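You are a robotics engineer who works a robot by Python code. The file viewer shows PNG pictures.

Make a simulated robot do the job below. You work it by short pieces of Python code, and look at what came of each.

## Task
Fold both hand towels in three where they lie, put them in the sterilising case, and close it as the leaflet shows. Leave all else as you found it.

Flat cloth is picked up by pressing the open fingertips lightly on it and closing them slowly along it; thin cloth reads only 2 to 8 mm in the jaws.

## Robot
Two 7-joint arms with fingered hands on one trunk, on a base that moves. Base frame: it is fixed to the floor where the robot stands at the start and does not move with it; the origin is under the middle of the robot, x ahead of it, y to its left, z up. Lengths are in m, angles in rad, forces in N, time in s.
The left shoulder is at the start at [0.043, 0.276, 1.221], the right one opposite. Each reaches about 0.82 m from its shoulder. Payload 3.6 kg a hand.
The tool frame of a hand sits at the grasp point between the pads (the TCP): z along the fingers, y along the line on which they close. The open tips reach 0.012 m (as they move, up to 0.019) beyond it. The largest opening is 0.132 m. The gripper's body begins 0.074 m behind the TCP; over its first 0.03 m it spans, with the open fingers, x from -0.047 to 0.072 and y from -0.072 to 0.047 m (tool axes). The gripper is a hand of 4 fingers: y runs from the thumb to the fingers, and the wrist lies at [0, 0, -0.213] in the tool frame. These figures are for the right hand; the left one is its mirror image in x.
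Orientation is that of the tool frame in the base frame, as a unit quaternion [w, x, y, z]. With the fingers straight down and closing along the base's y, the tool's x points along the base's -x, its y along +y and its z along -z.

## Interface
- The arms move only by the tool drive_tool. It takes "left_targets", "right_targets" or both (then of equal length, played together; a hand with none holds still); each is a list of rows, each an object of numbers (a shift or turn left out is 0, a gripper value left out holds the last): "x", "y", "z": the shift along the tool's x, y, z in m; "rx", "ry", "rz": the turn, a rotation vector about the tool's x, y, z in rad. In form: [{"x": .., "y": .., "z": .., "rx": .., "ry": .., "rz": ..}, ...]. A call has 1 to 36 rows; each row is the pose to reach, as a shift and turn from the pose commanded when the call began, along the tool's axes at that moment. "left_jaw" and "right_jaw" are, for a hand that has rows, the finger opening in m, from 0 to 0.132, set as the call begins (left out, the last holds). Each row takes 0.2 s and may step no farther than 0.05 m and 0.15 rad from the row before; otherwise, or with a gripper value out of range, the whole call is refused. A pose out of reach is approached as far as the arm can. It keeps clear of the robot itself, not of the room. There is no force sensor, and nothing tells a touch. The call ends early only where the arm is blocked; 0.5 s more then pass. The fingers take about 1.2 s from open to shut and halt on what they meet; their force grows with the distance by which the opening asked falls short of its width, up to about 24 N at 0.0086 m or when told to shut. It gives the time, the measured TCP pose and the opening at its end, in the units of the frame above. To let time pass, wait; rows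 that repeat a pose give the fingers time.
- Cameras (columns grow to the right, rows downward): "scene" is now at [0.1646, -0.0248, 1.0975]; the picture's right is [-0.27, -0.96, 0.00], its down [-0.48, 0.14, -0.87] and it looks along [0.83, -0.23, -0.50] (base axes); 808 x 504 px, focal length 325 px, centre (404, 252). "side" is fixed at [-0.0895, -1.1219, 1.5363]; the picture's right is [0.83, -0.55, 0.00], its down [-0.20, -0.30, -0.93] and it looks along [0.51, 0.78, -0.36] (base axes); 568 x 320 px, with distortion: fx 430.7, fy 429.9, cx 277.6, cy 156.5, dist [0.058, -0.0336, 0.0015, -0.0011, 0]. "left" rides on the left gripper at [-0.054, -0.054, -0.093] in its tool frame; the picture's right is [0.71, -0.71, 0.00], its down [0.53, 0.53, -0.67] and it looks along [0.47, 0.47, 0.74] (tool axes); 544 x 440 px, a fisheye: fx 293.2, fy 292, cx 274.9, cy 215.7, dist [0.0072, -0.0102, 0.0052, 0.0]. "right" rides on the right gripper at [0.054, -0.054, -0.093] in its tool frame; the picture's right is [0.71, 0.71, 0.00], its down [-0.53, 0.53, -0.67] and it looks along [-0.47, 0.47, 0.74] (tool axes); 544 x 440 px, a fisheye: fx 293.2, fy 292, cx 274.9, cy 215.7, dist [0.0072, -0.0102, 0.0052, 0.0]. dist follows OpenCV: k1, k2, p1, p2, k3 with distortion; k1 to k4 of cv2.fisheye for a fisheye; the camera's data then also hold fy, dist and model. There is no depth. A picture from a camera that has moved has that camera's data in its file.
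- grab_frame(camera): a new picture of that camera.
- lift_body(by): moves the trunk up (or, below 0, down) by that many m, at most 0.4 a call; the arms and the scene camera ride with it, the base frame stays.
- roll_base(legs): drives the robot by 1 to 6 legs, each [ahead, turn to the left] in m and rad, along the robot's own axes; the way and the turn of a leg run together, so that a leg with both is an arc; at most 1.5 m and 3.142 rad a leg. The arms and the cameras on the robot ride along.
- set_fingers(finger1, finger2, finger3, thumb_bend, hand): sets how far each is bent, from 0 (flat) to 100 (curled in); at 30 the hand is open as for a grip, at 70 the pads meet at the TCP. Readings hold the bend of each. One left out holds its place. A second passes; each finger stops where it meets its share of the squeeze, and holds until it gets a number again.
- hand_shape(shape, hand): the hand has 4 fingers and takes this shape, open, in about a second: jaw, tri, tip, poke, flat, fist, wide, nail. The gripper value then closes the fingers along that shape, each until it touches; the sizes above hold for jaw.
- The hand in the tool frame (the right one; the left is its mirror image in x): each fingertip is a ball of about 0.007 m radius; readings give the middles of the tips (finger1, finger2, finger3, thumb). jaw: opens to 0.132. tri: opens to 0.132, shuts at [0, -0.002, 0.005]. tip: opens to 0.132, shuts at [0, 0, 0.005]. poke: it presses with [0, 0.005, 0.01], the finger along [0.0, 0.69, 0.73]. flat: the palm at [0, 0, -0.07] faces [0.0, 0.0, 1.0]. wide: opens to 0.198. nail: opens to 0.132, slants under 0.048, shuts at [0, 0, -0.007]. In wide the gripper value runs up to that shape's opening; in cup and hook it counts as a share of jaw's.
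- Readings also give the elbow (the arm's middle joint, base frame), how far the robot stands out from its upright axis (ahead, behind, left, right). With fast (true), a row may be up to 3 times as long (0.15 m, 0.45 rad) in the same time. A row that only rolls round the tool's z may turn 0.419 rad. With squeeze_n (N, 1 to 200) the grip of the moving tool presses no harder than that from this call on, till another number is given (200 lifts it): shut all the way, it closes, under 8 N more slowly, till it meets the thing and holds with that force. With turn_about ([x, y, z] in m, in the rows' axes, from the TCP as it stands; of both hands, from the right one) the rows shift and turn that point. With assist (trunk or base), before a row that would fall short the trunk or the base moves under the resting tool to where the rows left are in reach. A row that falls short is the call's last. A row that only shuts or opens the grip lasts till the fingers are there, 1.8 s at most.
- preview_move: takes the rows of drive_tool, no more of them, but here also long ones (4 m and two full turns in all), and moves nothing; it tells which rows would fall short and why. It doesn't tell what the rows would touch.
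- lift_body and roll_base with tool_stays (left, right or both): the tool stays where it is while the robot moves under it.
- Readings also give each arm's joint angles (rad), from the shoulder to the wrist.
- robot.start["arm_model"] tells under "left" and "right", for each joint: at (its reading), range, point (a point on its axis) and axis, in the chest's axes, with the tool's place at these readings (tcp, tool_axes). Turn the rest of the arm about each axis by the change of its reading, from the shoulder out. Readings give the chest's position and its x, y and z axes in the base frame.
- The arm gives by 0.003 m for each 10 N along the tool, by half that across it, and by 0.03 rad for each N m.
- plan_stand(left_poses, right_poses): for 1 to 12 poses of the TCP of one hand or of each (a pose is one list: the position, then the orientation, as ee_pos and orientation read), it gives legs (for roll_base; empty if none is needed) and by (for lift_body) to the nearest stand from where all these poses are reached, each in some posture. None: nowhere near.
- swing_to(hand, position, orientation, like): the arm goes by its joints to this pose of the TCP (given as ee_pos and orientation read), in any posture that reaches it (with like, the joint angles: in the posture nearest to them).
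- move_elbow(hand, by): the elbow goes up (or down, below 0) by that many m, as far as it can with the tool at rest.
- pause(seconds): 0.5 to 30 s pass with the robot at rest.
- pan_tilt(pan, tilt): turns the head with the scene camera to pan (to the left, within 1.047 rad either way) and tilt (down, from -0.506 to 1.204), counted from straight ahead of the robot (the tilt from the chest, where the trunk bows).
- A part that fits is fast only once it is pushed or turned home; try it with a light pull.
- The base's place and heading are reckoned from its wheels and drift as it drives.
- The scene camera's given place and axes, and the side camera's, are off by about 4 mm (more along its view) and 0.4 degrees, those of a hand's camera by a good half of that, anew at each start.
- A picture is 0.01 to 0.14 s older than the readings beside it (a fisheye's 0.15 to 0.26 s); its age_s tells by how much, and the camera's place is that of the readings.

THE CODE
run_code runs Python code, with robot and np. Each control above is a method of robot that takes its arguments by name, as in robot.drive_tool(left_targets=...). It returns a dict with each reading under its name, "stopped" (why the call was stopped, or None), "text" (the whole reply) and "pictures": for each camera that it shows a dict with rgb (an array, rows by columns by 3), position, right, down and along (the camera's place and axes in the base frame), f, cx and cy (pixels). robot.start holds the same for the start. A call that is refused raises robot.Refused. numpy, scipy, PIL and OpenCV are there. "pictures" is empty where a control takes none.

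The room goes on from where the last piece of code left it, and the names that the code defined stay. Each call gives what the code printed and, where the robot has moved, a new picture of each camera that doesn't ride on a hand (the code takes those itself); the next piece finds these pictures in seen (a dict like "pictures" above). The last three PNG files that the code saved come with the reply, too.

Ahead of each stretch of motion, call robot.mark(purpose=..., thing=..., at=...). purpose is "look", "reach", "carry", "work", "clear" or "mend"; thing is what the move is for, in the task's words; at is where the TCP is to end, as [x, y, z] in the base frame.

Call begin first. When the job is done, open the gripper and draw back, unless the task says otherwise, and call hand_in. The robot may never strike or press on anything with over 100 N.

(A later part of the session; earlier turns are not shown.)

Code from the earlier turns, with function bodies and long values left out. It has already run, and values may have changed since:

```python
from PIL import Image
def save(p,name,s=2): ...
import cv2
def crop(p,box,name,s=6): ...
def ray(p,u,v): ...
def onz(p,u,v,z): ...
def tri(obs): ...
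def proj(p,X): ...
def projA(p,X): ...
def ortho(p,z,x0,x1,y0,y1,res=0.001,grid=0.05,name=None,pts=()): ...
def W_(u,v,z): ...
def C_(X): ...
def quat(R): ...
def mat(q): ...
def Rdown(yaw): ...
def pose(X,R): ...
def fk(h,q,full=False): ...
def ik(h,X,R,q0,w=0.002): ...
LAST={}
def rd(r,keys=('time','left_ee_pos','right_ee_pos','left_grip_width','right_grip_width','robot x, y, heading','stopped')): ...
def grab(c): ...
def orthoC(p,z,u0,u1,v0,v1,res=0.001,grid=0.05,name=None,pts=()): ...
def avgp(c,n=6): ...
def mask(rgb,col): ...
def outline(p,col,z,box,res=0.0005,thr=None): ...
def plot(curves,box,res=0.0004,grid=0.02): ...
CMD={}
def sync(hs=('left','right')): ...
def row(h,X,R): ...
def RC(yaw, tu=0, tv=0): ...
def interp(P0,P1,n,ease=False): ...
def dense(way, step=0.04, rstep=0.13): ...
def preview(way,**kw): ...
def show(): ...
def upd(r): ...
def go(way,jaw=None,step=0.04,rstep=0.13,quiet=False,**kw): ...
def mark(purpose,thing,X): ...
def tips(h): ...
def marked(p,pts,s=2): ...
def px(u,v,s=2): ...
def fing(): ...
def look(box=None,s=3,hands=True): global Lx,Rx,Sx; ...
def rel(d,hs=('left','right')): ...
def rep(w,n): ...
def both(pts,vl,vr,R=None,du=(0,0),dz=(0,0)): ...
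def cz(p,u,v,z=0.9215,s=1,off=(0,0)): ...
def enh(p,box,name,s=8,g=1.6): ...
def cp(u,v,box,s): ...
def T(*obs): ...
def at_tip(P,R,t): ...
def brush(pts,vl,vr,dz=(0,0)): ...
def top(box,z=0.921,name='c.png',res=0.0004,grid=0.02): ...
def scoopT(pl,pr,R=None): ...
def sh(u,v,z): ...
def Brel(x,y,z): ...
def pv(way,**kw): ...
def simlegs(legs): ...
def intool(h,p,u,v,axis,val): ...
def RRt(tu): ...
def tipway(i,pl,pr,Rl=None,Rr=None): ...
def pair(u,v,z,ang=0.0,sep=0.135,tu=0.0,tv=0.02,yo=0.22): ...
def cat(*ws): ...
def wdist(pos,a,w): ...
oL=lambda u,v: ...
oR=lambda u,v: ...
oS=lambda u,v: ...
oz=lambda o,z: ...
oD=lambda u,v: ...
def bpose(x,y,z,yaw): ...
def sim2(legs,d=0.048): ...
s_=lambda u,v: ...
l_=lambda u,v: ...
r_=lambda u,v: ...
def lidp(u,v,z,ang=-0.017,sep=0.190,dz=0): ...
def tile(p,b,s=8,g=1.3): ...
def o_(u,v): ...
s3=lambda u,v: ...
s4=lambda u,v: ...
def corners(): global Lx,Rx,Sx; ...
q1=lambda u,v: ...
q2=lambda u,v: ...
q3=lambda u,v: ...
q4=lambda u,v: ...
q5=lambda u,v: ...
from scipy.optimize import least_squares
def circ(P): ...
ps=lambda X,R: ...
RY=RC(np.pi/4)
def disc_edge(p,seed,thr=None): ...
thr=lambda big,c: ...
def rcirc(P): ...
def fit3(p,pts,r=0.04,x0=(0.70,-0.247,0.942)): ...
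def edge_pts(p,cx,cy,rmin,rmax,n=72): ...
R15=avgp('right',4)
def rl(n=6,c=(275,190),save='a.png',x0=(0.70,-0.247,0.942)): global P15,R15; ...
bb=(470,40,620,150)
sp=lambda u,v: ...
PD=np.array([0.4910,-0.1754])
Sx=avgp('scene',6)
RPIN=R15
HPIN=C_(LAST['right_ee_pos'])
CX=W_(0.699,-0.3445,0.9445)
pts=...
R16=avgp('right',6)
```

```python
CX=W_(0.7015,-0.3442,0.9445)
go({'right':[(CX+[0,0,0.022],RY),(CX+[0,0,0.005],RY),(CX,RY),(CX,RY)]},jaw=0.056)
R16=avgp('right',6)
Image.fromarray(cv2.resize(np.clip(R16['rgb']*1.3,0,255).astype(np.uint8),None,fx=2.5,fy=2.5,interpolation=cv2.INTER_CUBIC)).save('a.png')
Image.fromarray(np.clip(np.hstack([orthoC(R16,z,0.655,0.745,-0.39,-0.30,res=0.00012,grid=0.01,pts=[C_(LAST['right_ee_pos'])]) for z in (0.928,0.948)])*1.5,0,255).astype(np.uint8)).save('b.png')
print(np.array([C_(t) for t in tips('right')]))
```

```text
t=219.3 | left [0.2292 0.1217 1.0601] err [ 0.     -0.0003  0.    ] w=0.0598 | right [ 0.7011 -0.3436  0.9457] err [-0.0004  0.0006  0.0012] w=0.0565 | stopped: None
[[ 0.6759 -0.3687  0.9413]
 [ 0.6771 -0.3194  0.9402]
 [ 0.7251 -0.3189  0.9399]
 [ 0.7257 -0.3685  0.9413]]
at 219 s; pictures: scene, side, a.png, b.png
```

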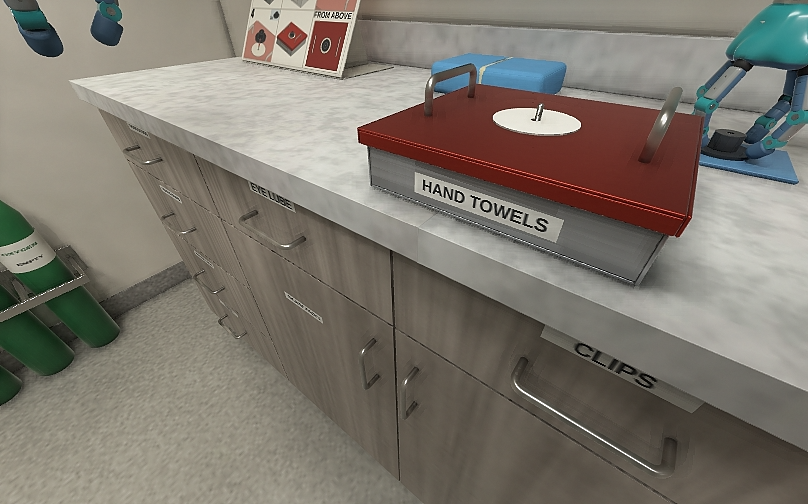

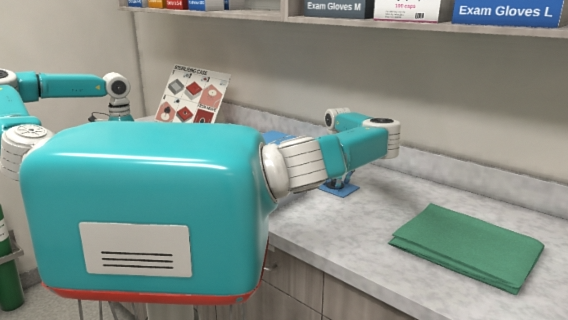

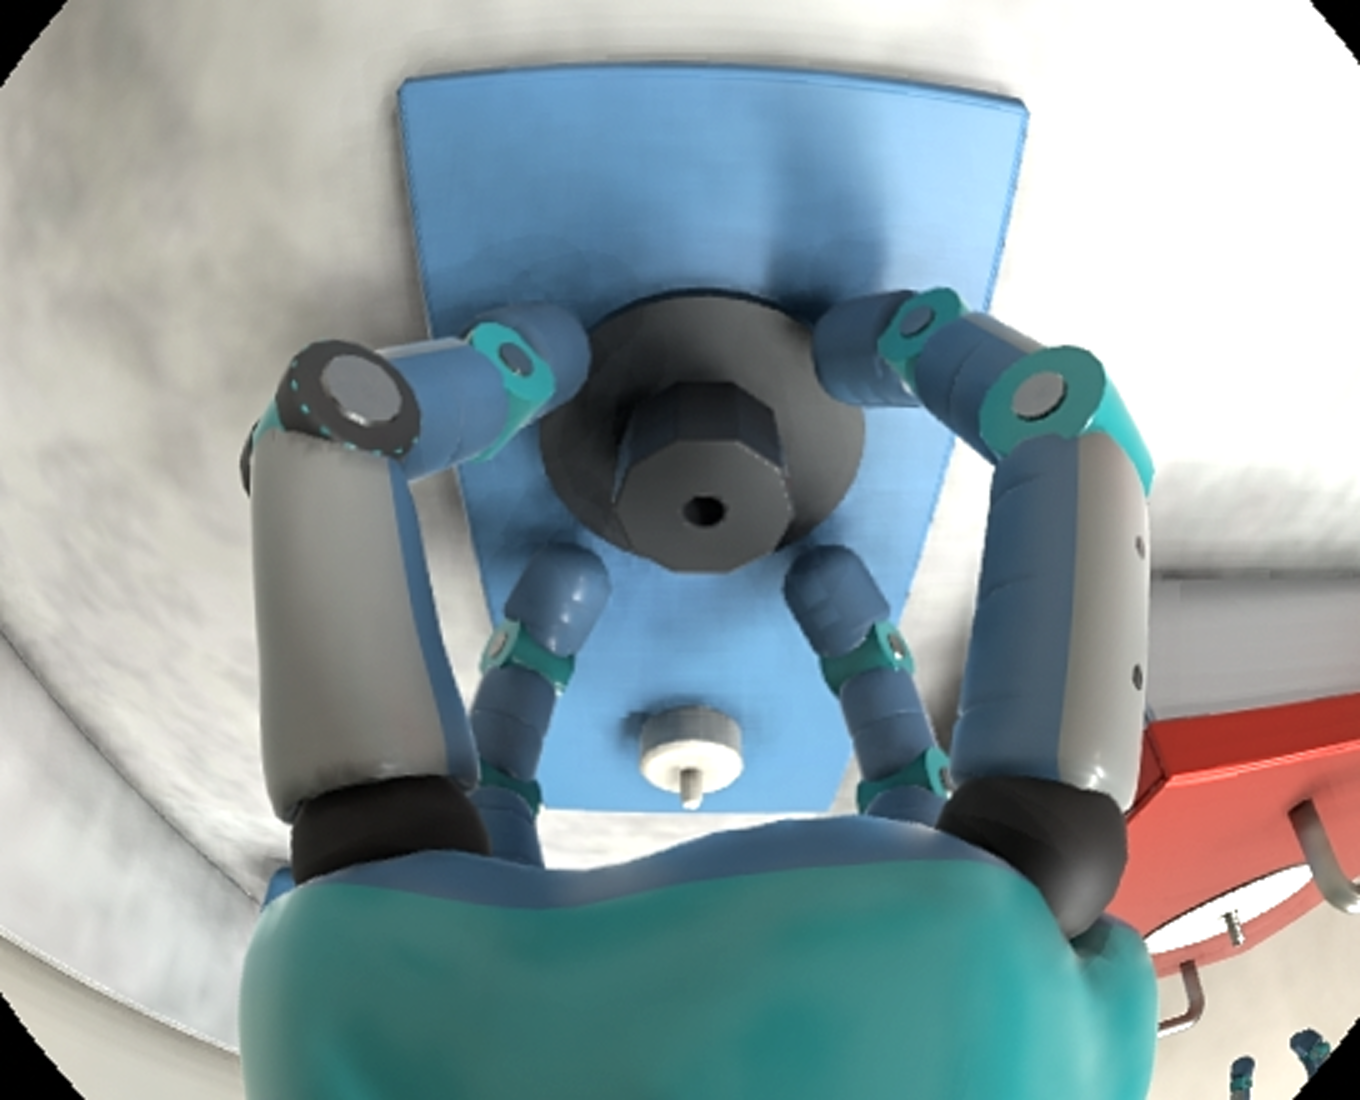

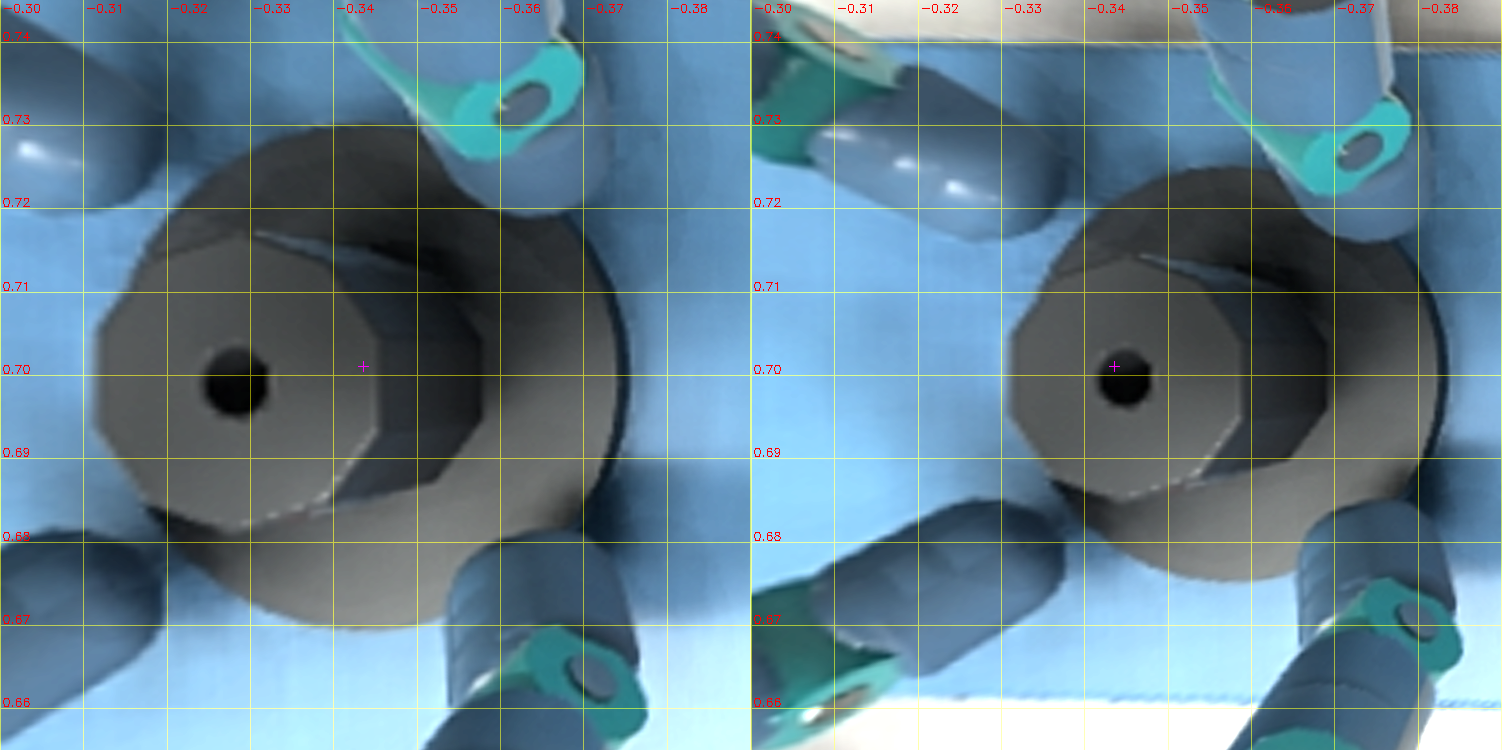

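```python
CX=W_(0.7015,-0.3442,0.943)
go({'right':[(CX,RY)]*7},jaw=0.0,squeeze_n=16)
print(LAST['right_bend'],LAST['right_fingertips'])
def capview(save='a.png'):
    global R16
    R16=avgp('right',6)
    Image.fromarray(tile(R16,(190,95,370,255),7,1.7)).save(save)
capview()
```

```text
t=221.2 | left [0.2293 0.1218 1.0596] err [ 0.0001 -0.0002 -0.0005] w=0.0598 | right [ 0.7006 -0.3451  0.9439] err [-0.0009 -0.0009  0.0009] w=0.0268 | stopped: None
[63.0, 63.0, 63.0, 62.0] [[0.019, 0.0005, 0.0038], [0.0005, 0.0182, 0.0053], [-0.0185, -0.0001, 0.005], [-0.0004, -0.0189, 0.0047]]
at 221 s; pictures: scene, side, a.png
```

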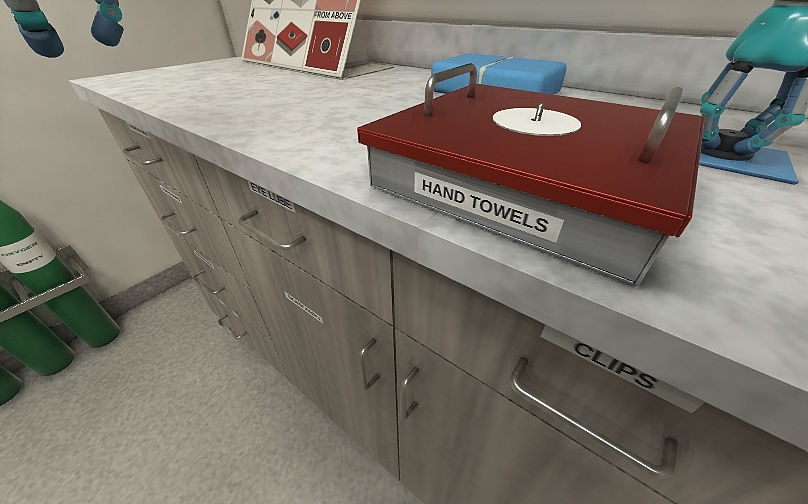

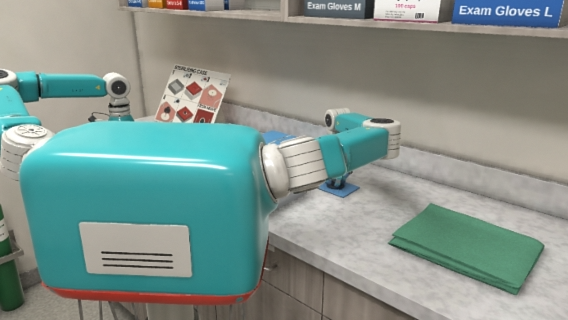

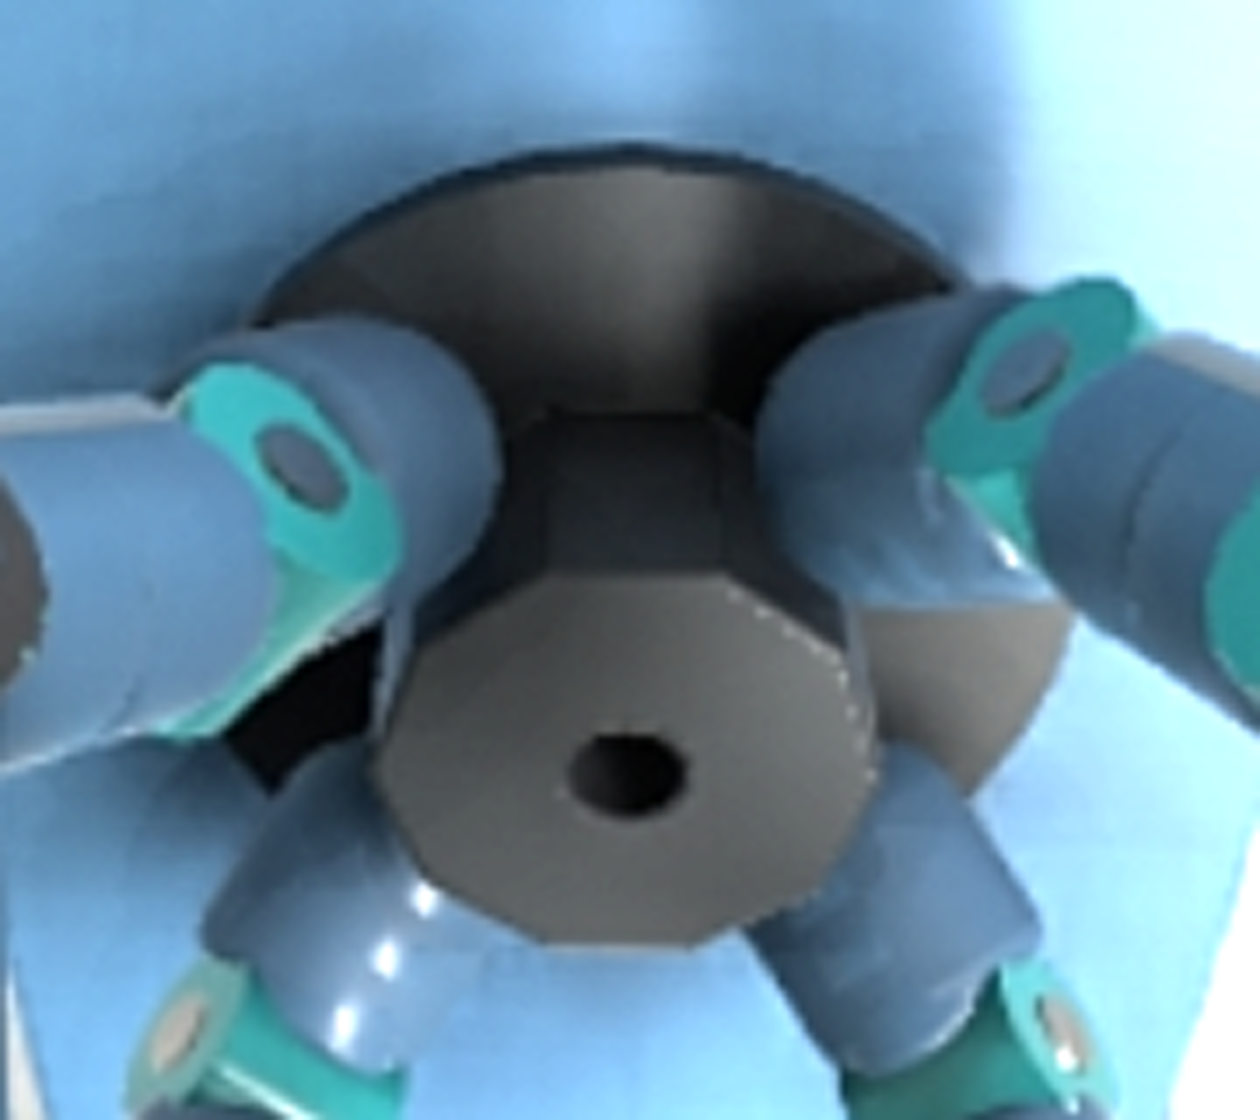

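```python
RCAP0=R16
mark('carry','black cap',W_(0.492,-0.176,1.004))
pts=[(0.7015,-0.344,0.96),(0.699,-0.337,0.995),(0.685,-0.31,1.025),(0.65,-0.25,1.042),(0.60,-0.2,1.046),(0.55,-0.181,1.046),(0.51,-0.1765,1.043),(0.495,-0.176,1.036),(0.4925,-0.176,1.028),(0.4925,-0.176,1.028),(0.4925,-0.176,1.028)]
go({'right':[(W_(*p),RY) for p in pts]})
print(LAST['right_bend'],LAST['right_fingertips']);fing()
def capview(save='a.png'):
    global R16,Sx
    R16=avgp('right',6);Sx=avgp('scene',8)
    Image.fromarray(tile(R16,(170,65,390,255),6,1.5)).save(save)
    Image.fromarray(tile(Sx,(485,55,600,145),13,1.5)).save('b.png')
capview()
```

```text
t=224.6 | left [0.2291 0.1217 1.06  ] err [-0.0001 -0.0003 -0.0001] w=0.0598 | right [ 0.4936 -0.1764  1.0268] err [ 0.0011 -0.0004 -0.0012] w=0.0263 | stopped: None
[63.0, 63.0, 63.0, 62.0] [[0.019, 0.0005, 0.0038], [0.0005, 0.0182, 0.0053], [-0.0185, -0.0001, 0.005], [-0.0004, -0.0189, 0.0047]]
   left [52.0, 52.0, 52.0, 52.0] [ 0.      0.0366  0.0057 -0.0004 -0.0371  0.0045] tipz [1.054  1.0545 1.055  1.0553] rot [0. 0. 0.]
   right [63.0, 63.0, 63.0, 62.0] [ 0.0005  0.0182  0.0053 -0.0004 -0.0189  0.0047] tipz [1.023  1.0215 1.0218 1.0221] rot [0.0019 0.0005 0.0041]
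at 225 s; pictures: scene, side, a.png, b.png
```

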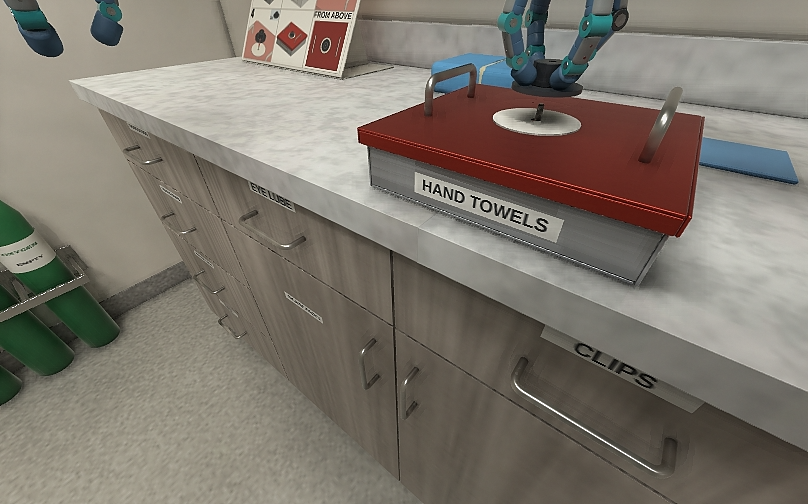

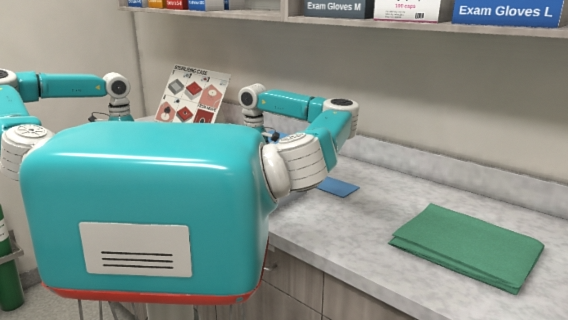

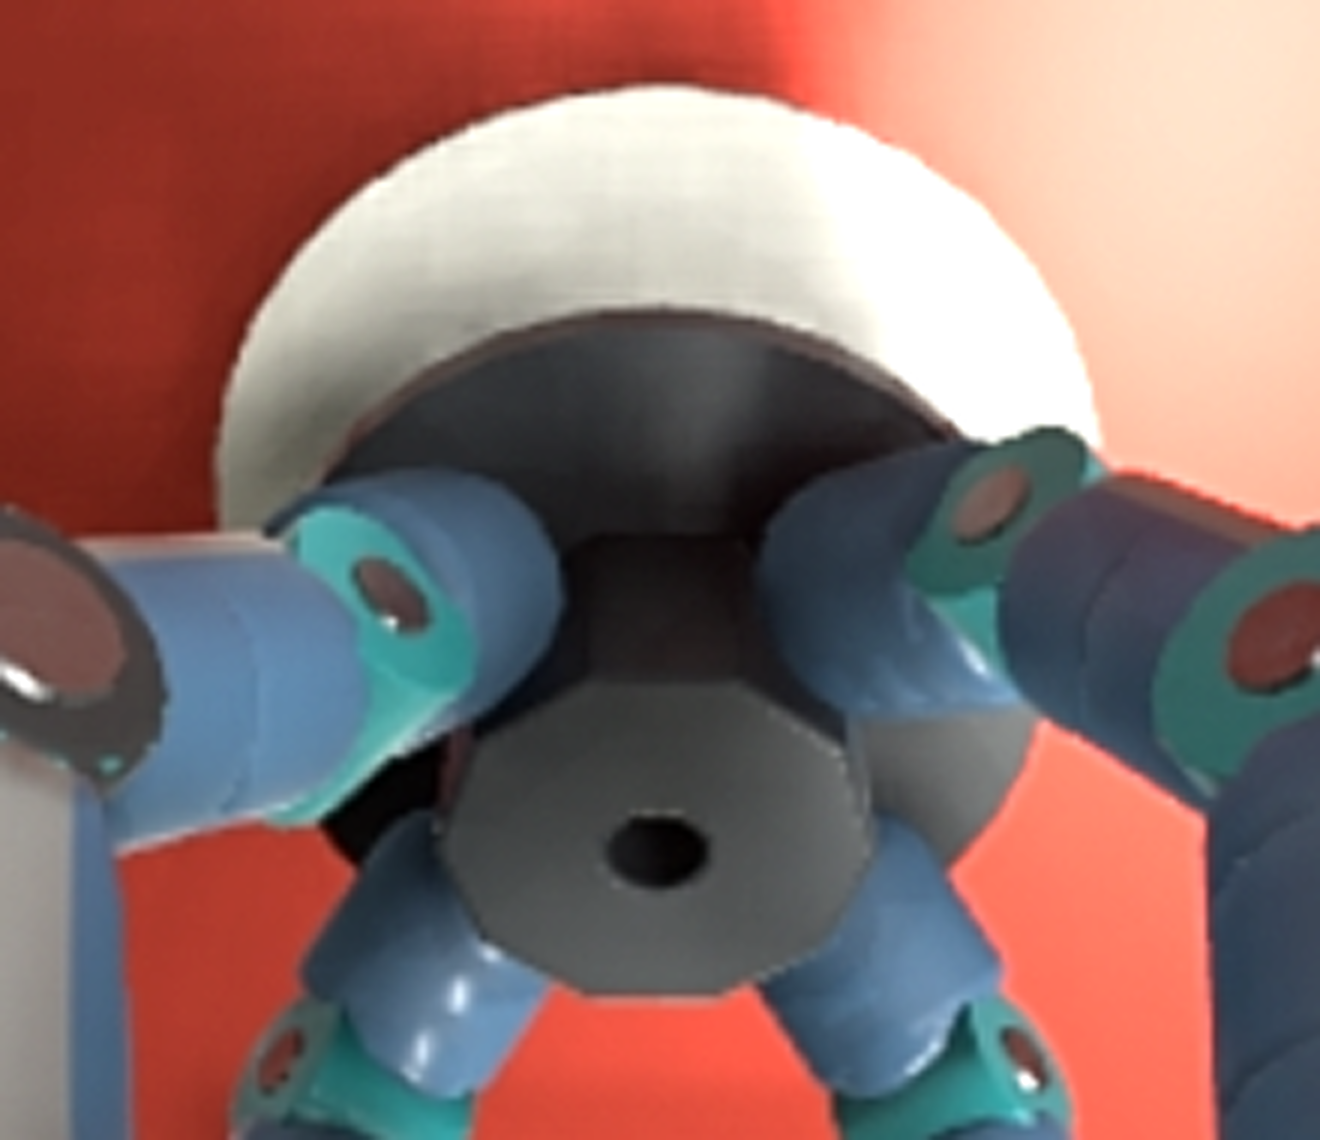

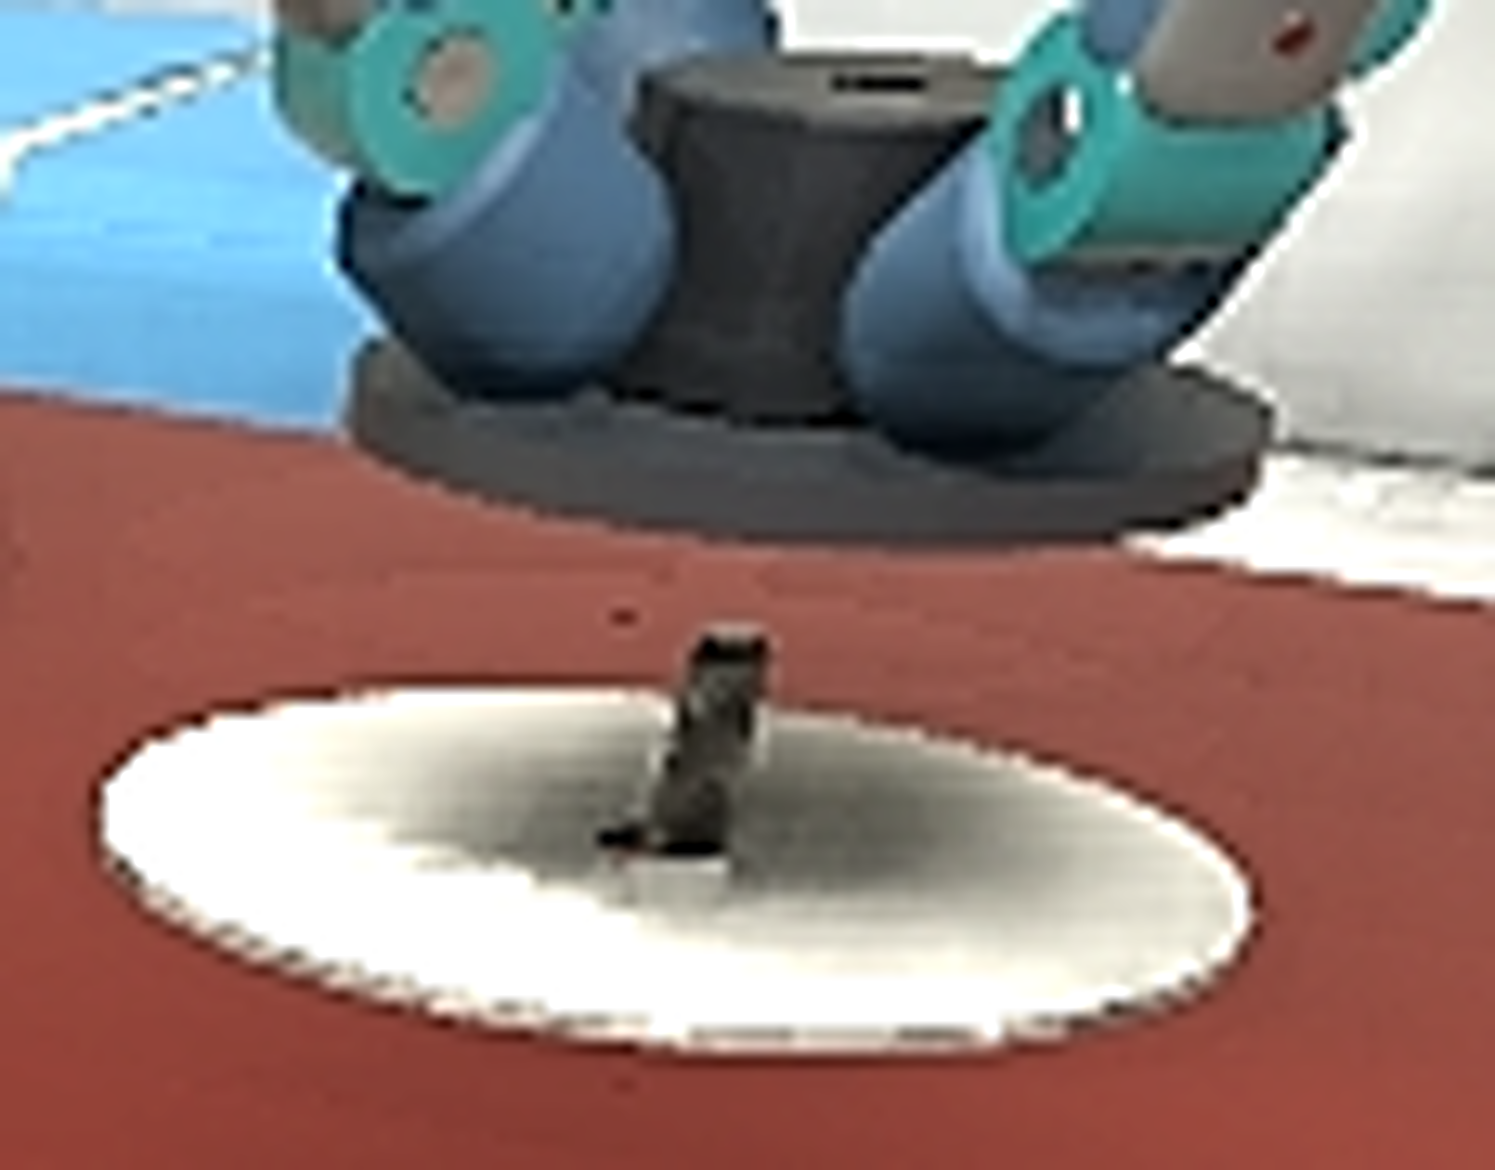

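```python
hb=(170,65,390,255);sb=(485,55,600,145)
h_=lambda u,v:(R16,*cp(u,v,hb,6)); g_=lambda u,v:(Sx,*cp(u,v,sb,13))
def arc(p,cx,cy,r0,r1,a0,a1,ch=1,sign=-1,n=40):
    g=p['rgb'][...,ch].astype(np.float32);out=[]
    for t in np.linspace(a0,a1,n):
        rr=np.arange(r0,r1,0.1);xs=(cx+rr*np.cos(t)).astype(np.float32);ys=(cy+rr*np.sin(t)).astype(np.float32)
        pr=cv2.remap(g,xs[None],ys[None],cv2.INTER_CUBIC)[0];d=sign*(pr[10:]-pr[:-10]);k=np.argmax(d);out.append((xs[k+5],ys[k+5]))
    return out
def fixc(P,r):
    P=np.array(P);s=least_squares(lambda x:np.hypot(P[:,0]-x[0],P[:,1]-x[1])-r,[0.491,-0.176],loss='cauchy',f_scale=0.0003);return np.round(s.x,4),round(float(np.median(np.abs(s.fun))),5)
A=arc(R16,280,150,55,85,-np.pi*0.99,-0.25)
print('disc free',rcirc([oz((R16,*q),0.9827) for q in A]),'fixed',fixc([oz((R16,*q),0.9827) for q in A],0.04))
B=arc(R16,280,175,50,70,-2.55,-0.72,sign=1)
zt=C_(LAST['right_ee_pos'])[2]
for dz in (-0.0225,-0.0205,-0.0185): print('flange lower edge',dz,rcirc([oz((R16,*q),zt+dz) for q in B]),fixc([oz((R16,*q),zt+dz) for q in B],0.03))
for dz in (0.003,0.0045): print('top hole',dz,oz(h_(658,851),zt+dz))
print('tri top hole',T(h_(658,851),g_(880,80)))
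# pin by the same pair of cameras, from the earlier close picture
print('tri pin top',T((RPIN,*px(684,495,2.5)),g_(733,637)))
print('disc in RPIN',fixc([oz((RPIN,*q),0.9827) for q in arc(RPIN,275,170,60,95,-2.4,-0.7)+arc(RPIN,275,170,60,95,0.9,2.3)],0.04))
```

```text
disc free (array([ 0.49  , -0.1758,  0.0402]), 7e-05) fixed (array([ 0.49 , -0.176]), 6e-05)
flange lower edge -0.0225 (array([ 0.4906, -0.1741,  0.0314]), 6e-05) (array([ 0.4905, -0.1757]), 0.00014)
flange lower edge -0.0205 (array([ 0.4906, -0.1755,  0.0309]), 6e-05) (array([ 0.4906, -0.1765]), 0.00011)
flange lower edge -0.0185 (array([ 0.4907, -0.1769,  0.0303]), 6e-05) (array([ 0.4907, -0.1772]), 6e-05)
top hole 0.003 [ 0.4906 -0.1762  1.0298]
top hole 0.0045 [ 0.4907 -0.1775  1.0313]
tri top hole (array([ 0.4907, -0.1806,  1.0355]), [0.0003, 0.0003])
tri pin top (array([ 0.4909, -0.1798,  1.0004]), [0.0, 0.0])
disc in RPIN (array([ 0.4904, -0.175 ]), 0.0001)
at 225 s; pictures: none, as the robot has not moved
```

```python
PC=np.array([0.4926,-0.1755])
mark('work','black cap',W_(*PC,1.002))
go({'right':[(W_(*PC,z),RY) for z in (1.024,1.020,1.017,1.014,1.014)]})
print(LAST['right_bend'],LAST['right_fingertips']);fing()
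capview()
```

```text
t=225.8 | left [0.2292 0.1218 1.0601] err [ 0.     -0.0002  0.    ] w=0.0598 | right [ 0.4908 -0.1759  1.0142] err [-0.0018 -0.0004  0.0002] w=0.0263 | stopped: None
[63.0, 63.0, 63.0, 62.0] [[0.019, 0.0005, 0.0038], [0.0005, 0.0182, 0.0053], [-0.0185, -0.0001, 0.005], [-0.0004, -0.0189, 0.0047]]
   left [52.0, 52.0, 52.0, 52.0] [ 0.      0.0366  0.0057 -0.0004 -0.0371  0.0045] tipz [1.0541 1.0545 1.0551 1.0554] rot [ 0.002  -0.0004  0.    ]
   right [63.0, 63.0, 63.0, 62.0] [ 0.0005  0.0182  0.0053 -0.0004 -0.0189  0.0047] tipz [1.0104 1.0089 1.0092 1.0095] rot [0.0019 0.0005 0.0041]
at 226 s; pictures: scene, side, a.png, b.png
```

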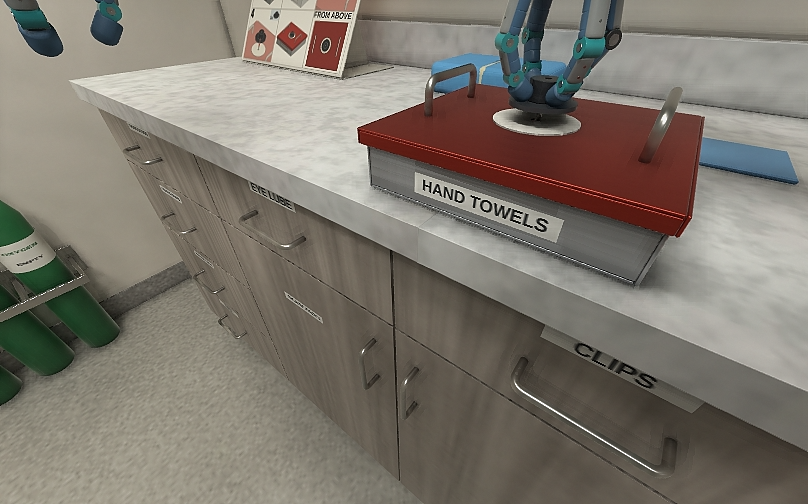

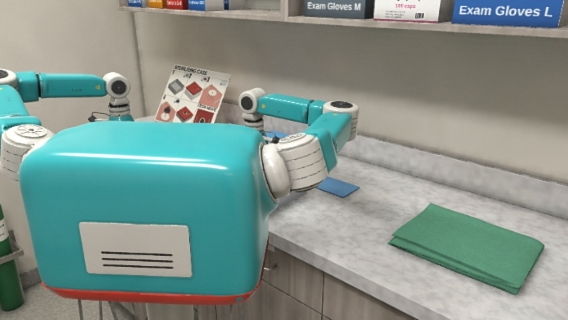

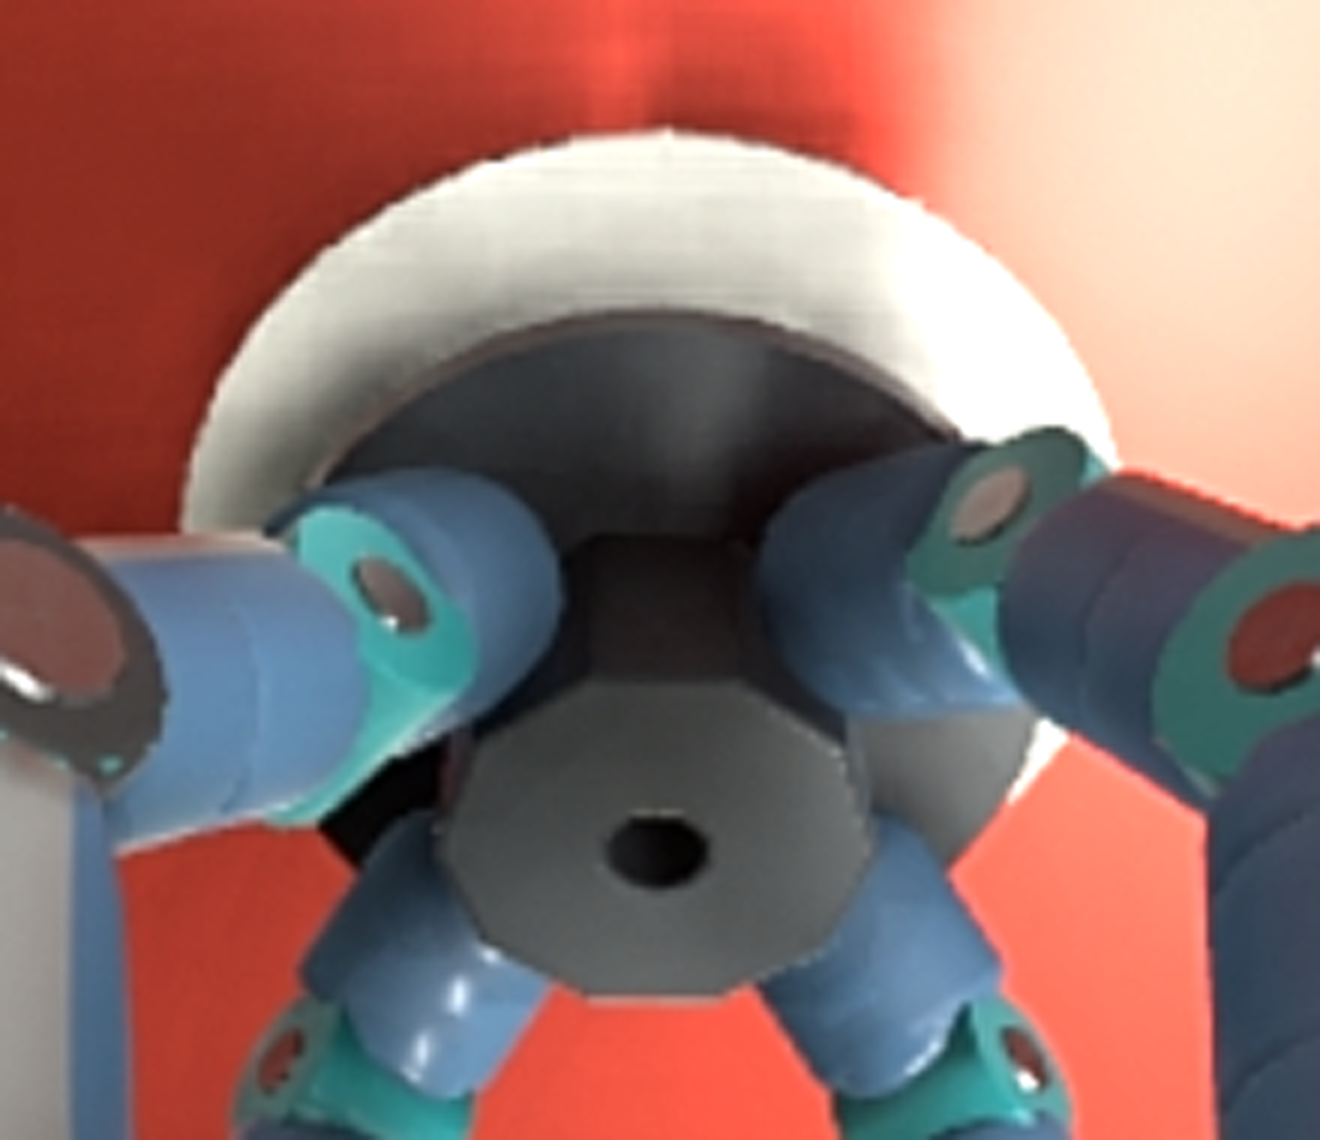

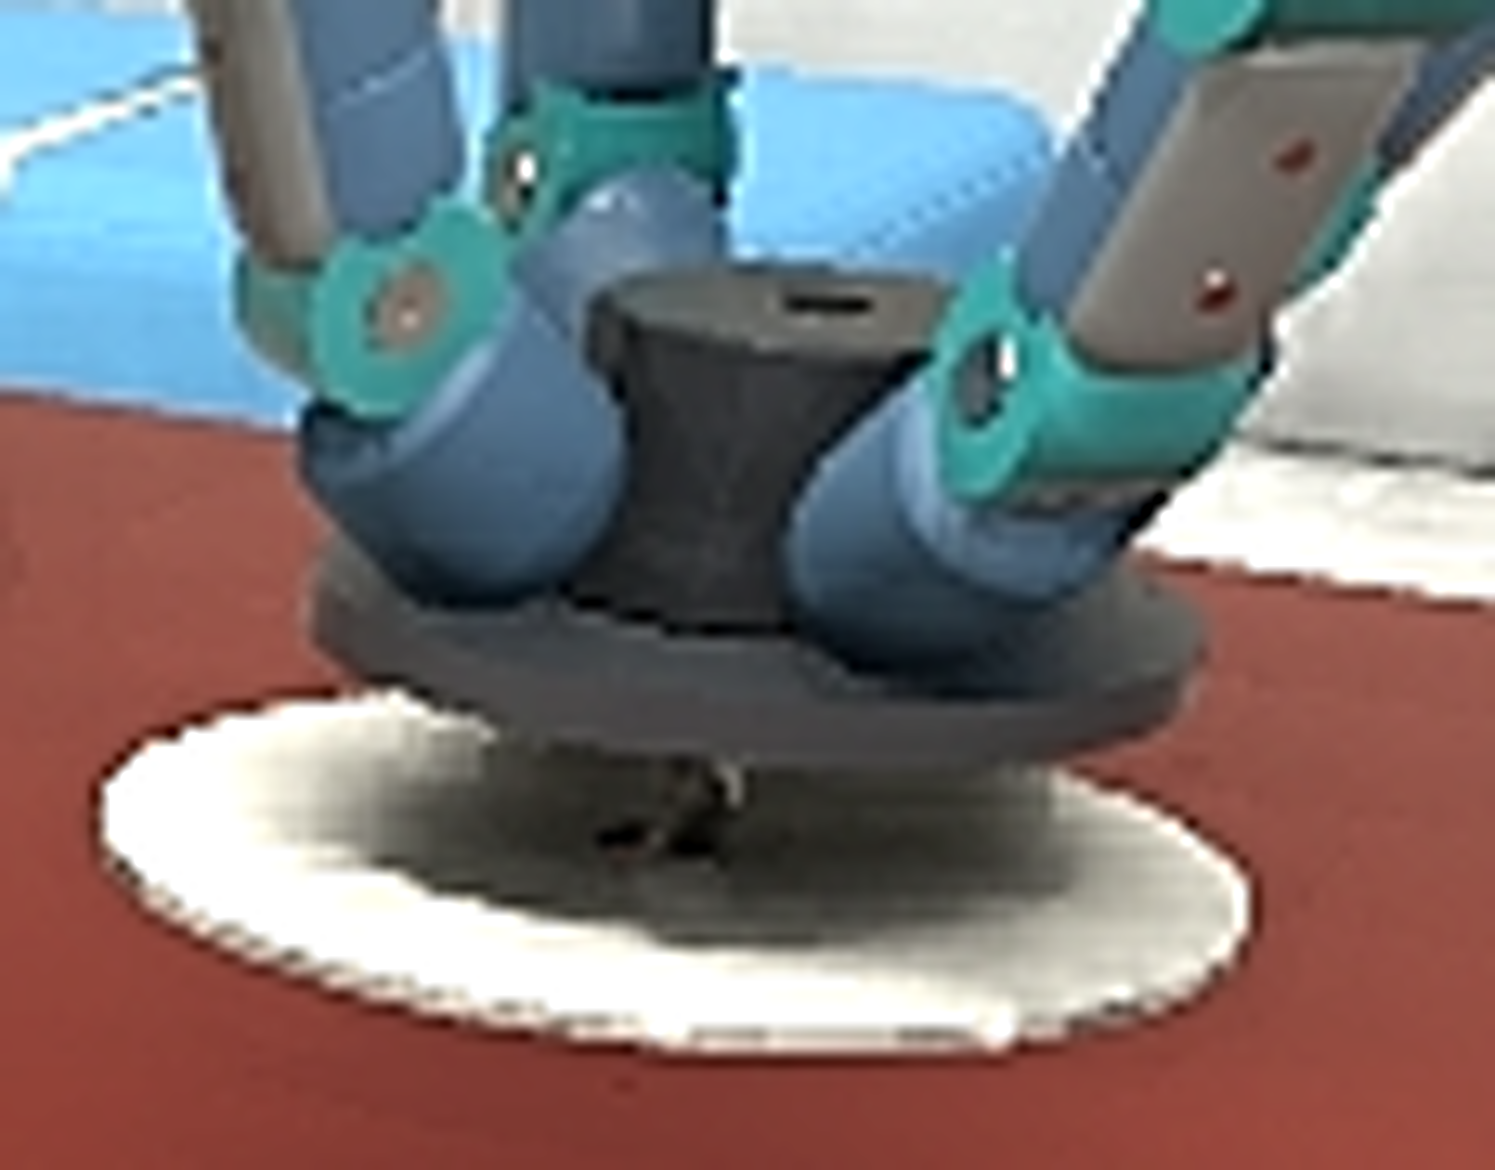

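```python
PC=np.array([0.4933,-0.1754])
go({'right':[(W_(*PC,z),RY) for z in (1.011,1.008,1.005,1.002,1.0,1.0)]})
print(LAST['right_bend'],LAST['right_fingertips']);fing()
capview()
```

```text
t=227.5 | left [0.2301 0.1219 1.0587] err [ 0.0009 -0.0001 -0.0014] w=0.0598 | right [ 0.4936 -0.1753  1.0025] err [0.0003 0.0001 0.0025] w=0.0266 | stopped: None
[63.0, 64.0, 64.0, 62.0] [[0.019, 0.0005, 0.0038], [0.0, 0.0184, 0.004], [-0.0185, -0.0001, 0.005], [0.0004, -0.0186, 0.0038]]
   left [52.0, 52.0, 52.0, 52.0] [ 0.      0.0366  0.0057 -0.0004 -0.0371  0.0045] tipz [1.0527 1.0531 1.0537 1.054 ] rot [ 0.002  -0.0004  0.    ]
   right [63.0, 64.0, 64.0, 62.0] [ 0.      0.0184  0.004   0.0004 -0.0186  0.0038] tipz [0.9986 0.9985 0.9976 0.9987] rot [ 0.0044 -0.0009  0.0041]
at 227 s; pictures: scene, side, a.png, b.png
```

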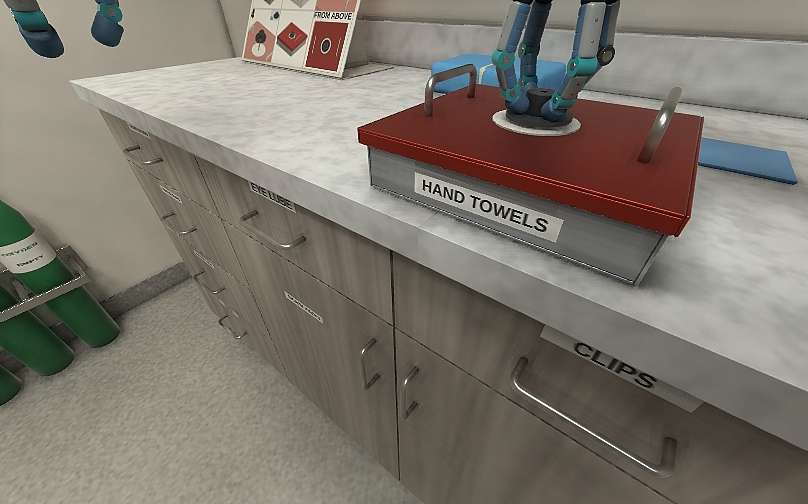

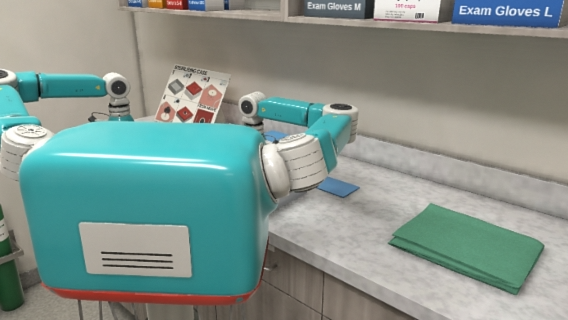

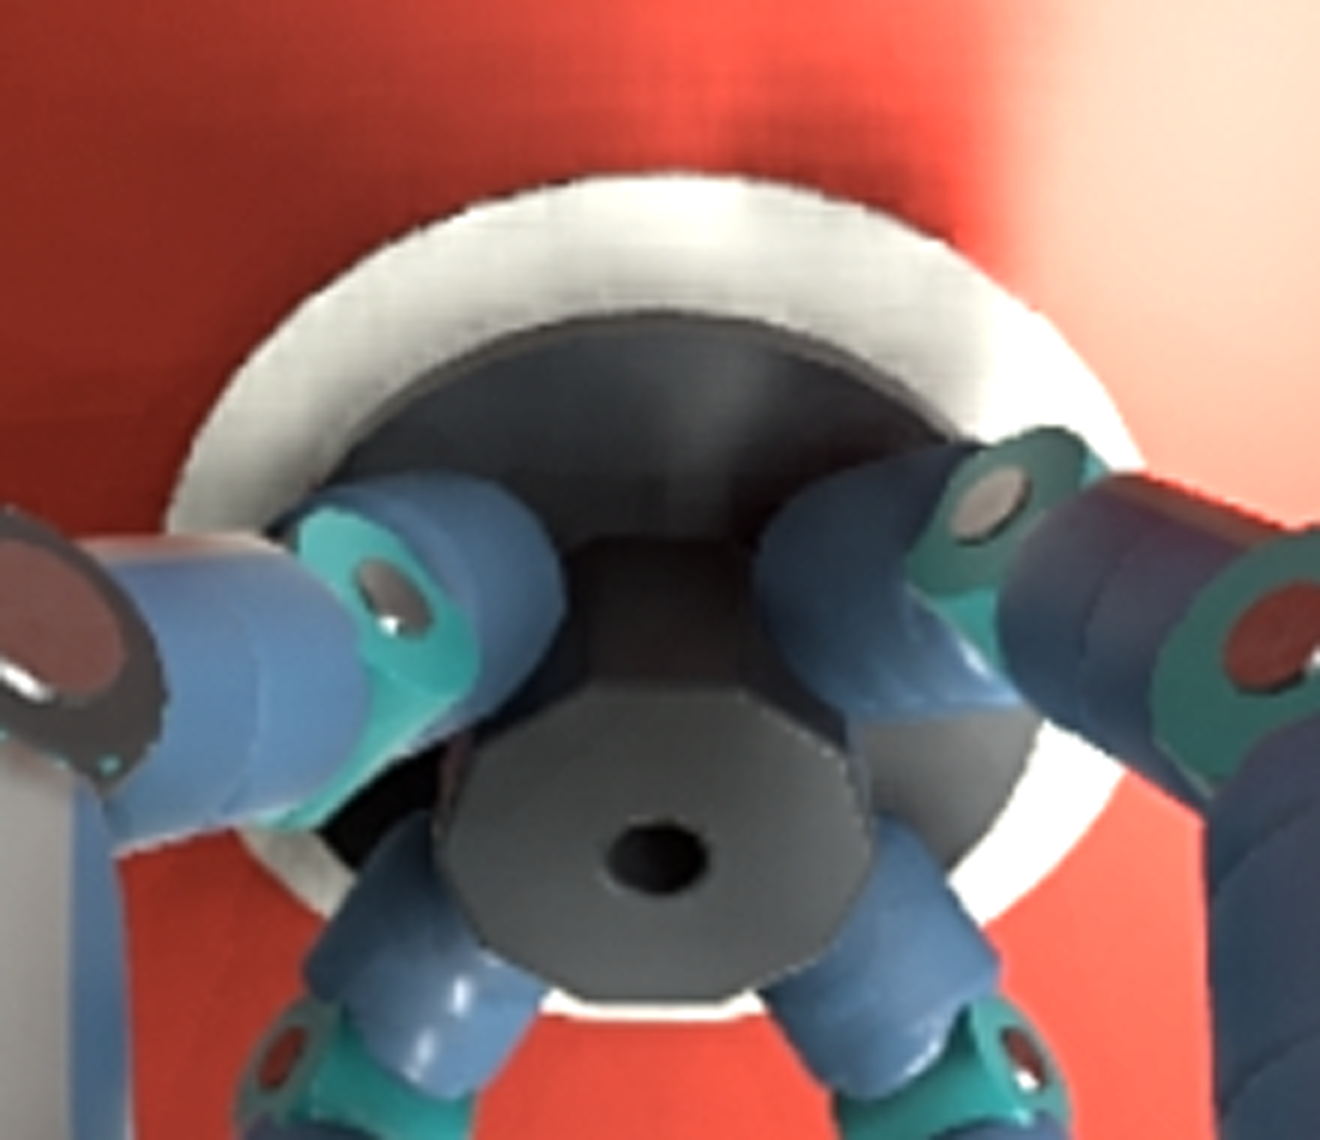

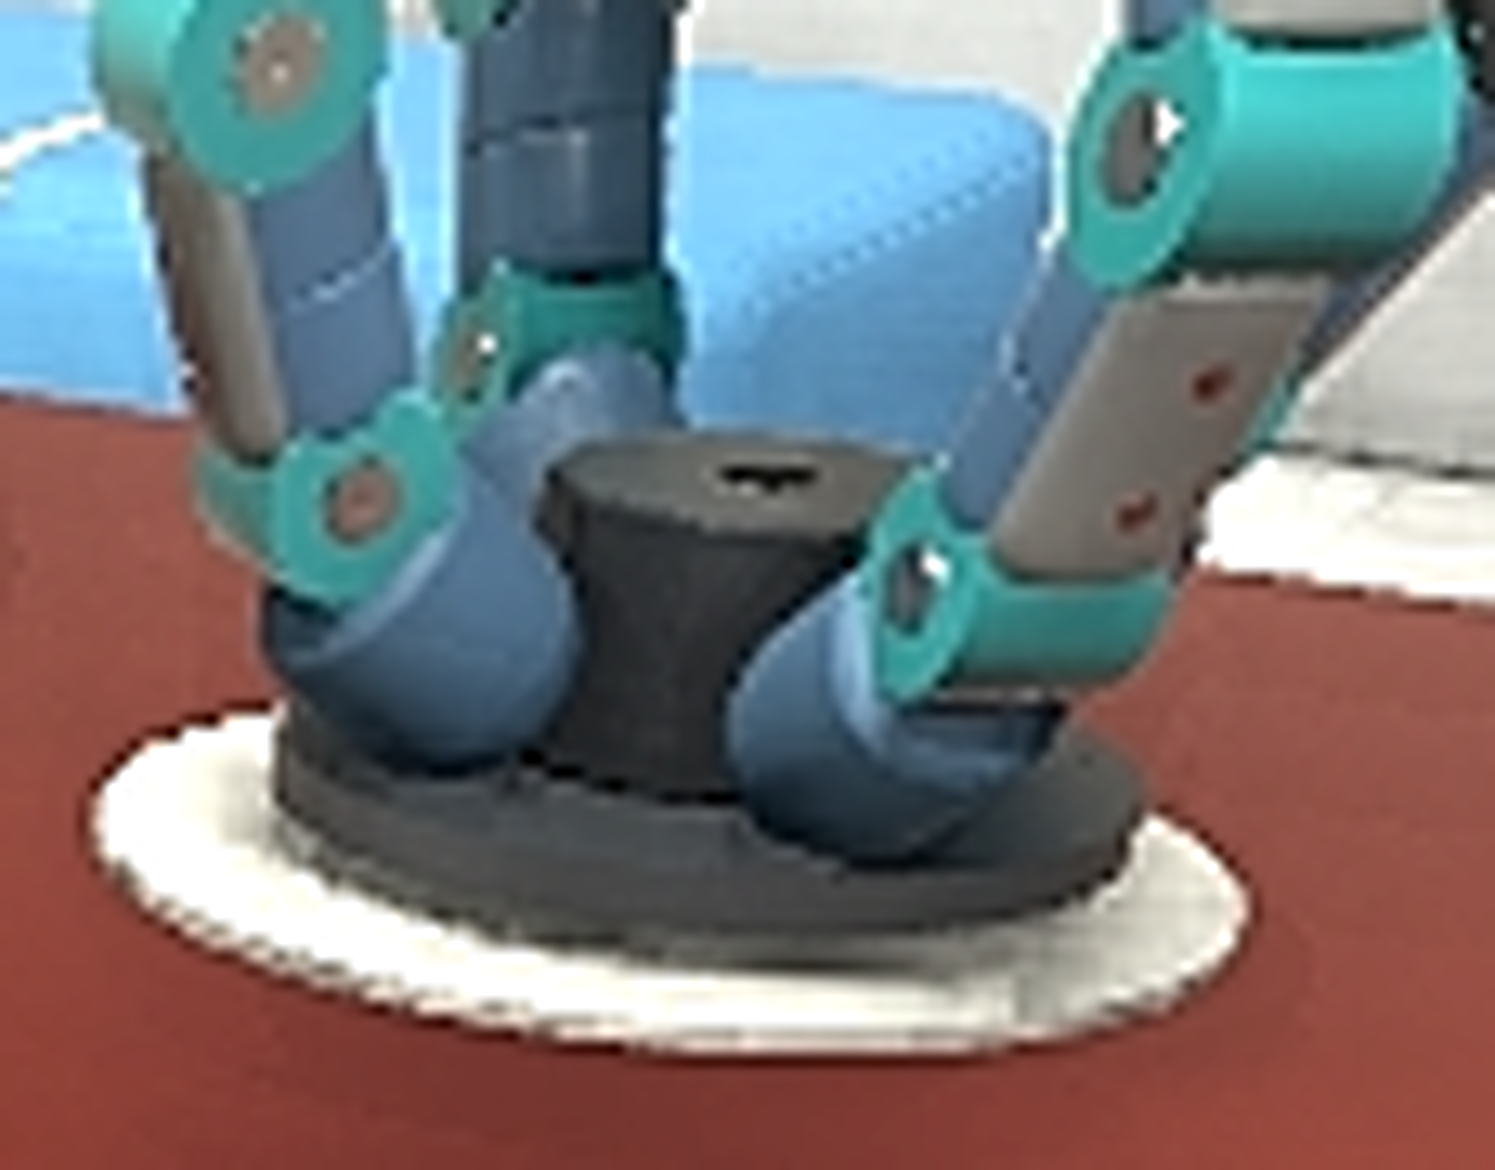

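```python
print(PC, CMD)
show()
capview()
```

```text
[ 0.4933 -0.1754] {'left': (array([0.191 , 0.1759, 1.0601]), array([[ 0.9966,  0.0819,  0.0022],
       [ 0.0819, -0.9966, -0.0059],
       [ 0.0018,  0.0061, -1.    ]])), 'right': (array([ 0.5216, -0.0453,  1.    ]), array([[-0.5059, -0.8626,  0.    ],
       [-0.8626,  0.5059,  0.    ],
       [-0.    ,  0.    , -1.    ]]))}
t=227.5 | left [0.2301 0.1219 1.0587] err [ 0.0009 -0.0001 -0.0014] w=0.0598 | right [ 0.4936 -0.1753  1.0025] err [0.0003 0.0001 0.0025] w=0.0266 | stopped: None
at 227 s; pictures: a.png, b.png
```

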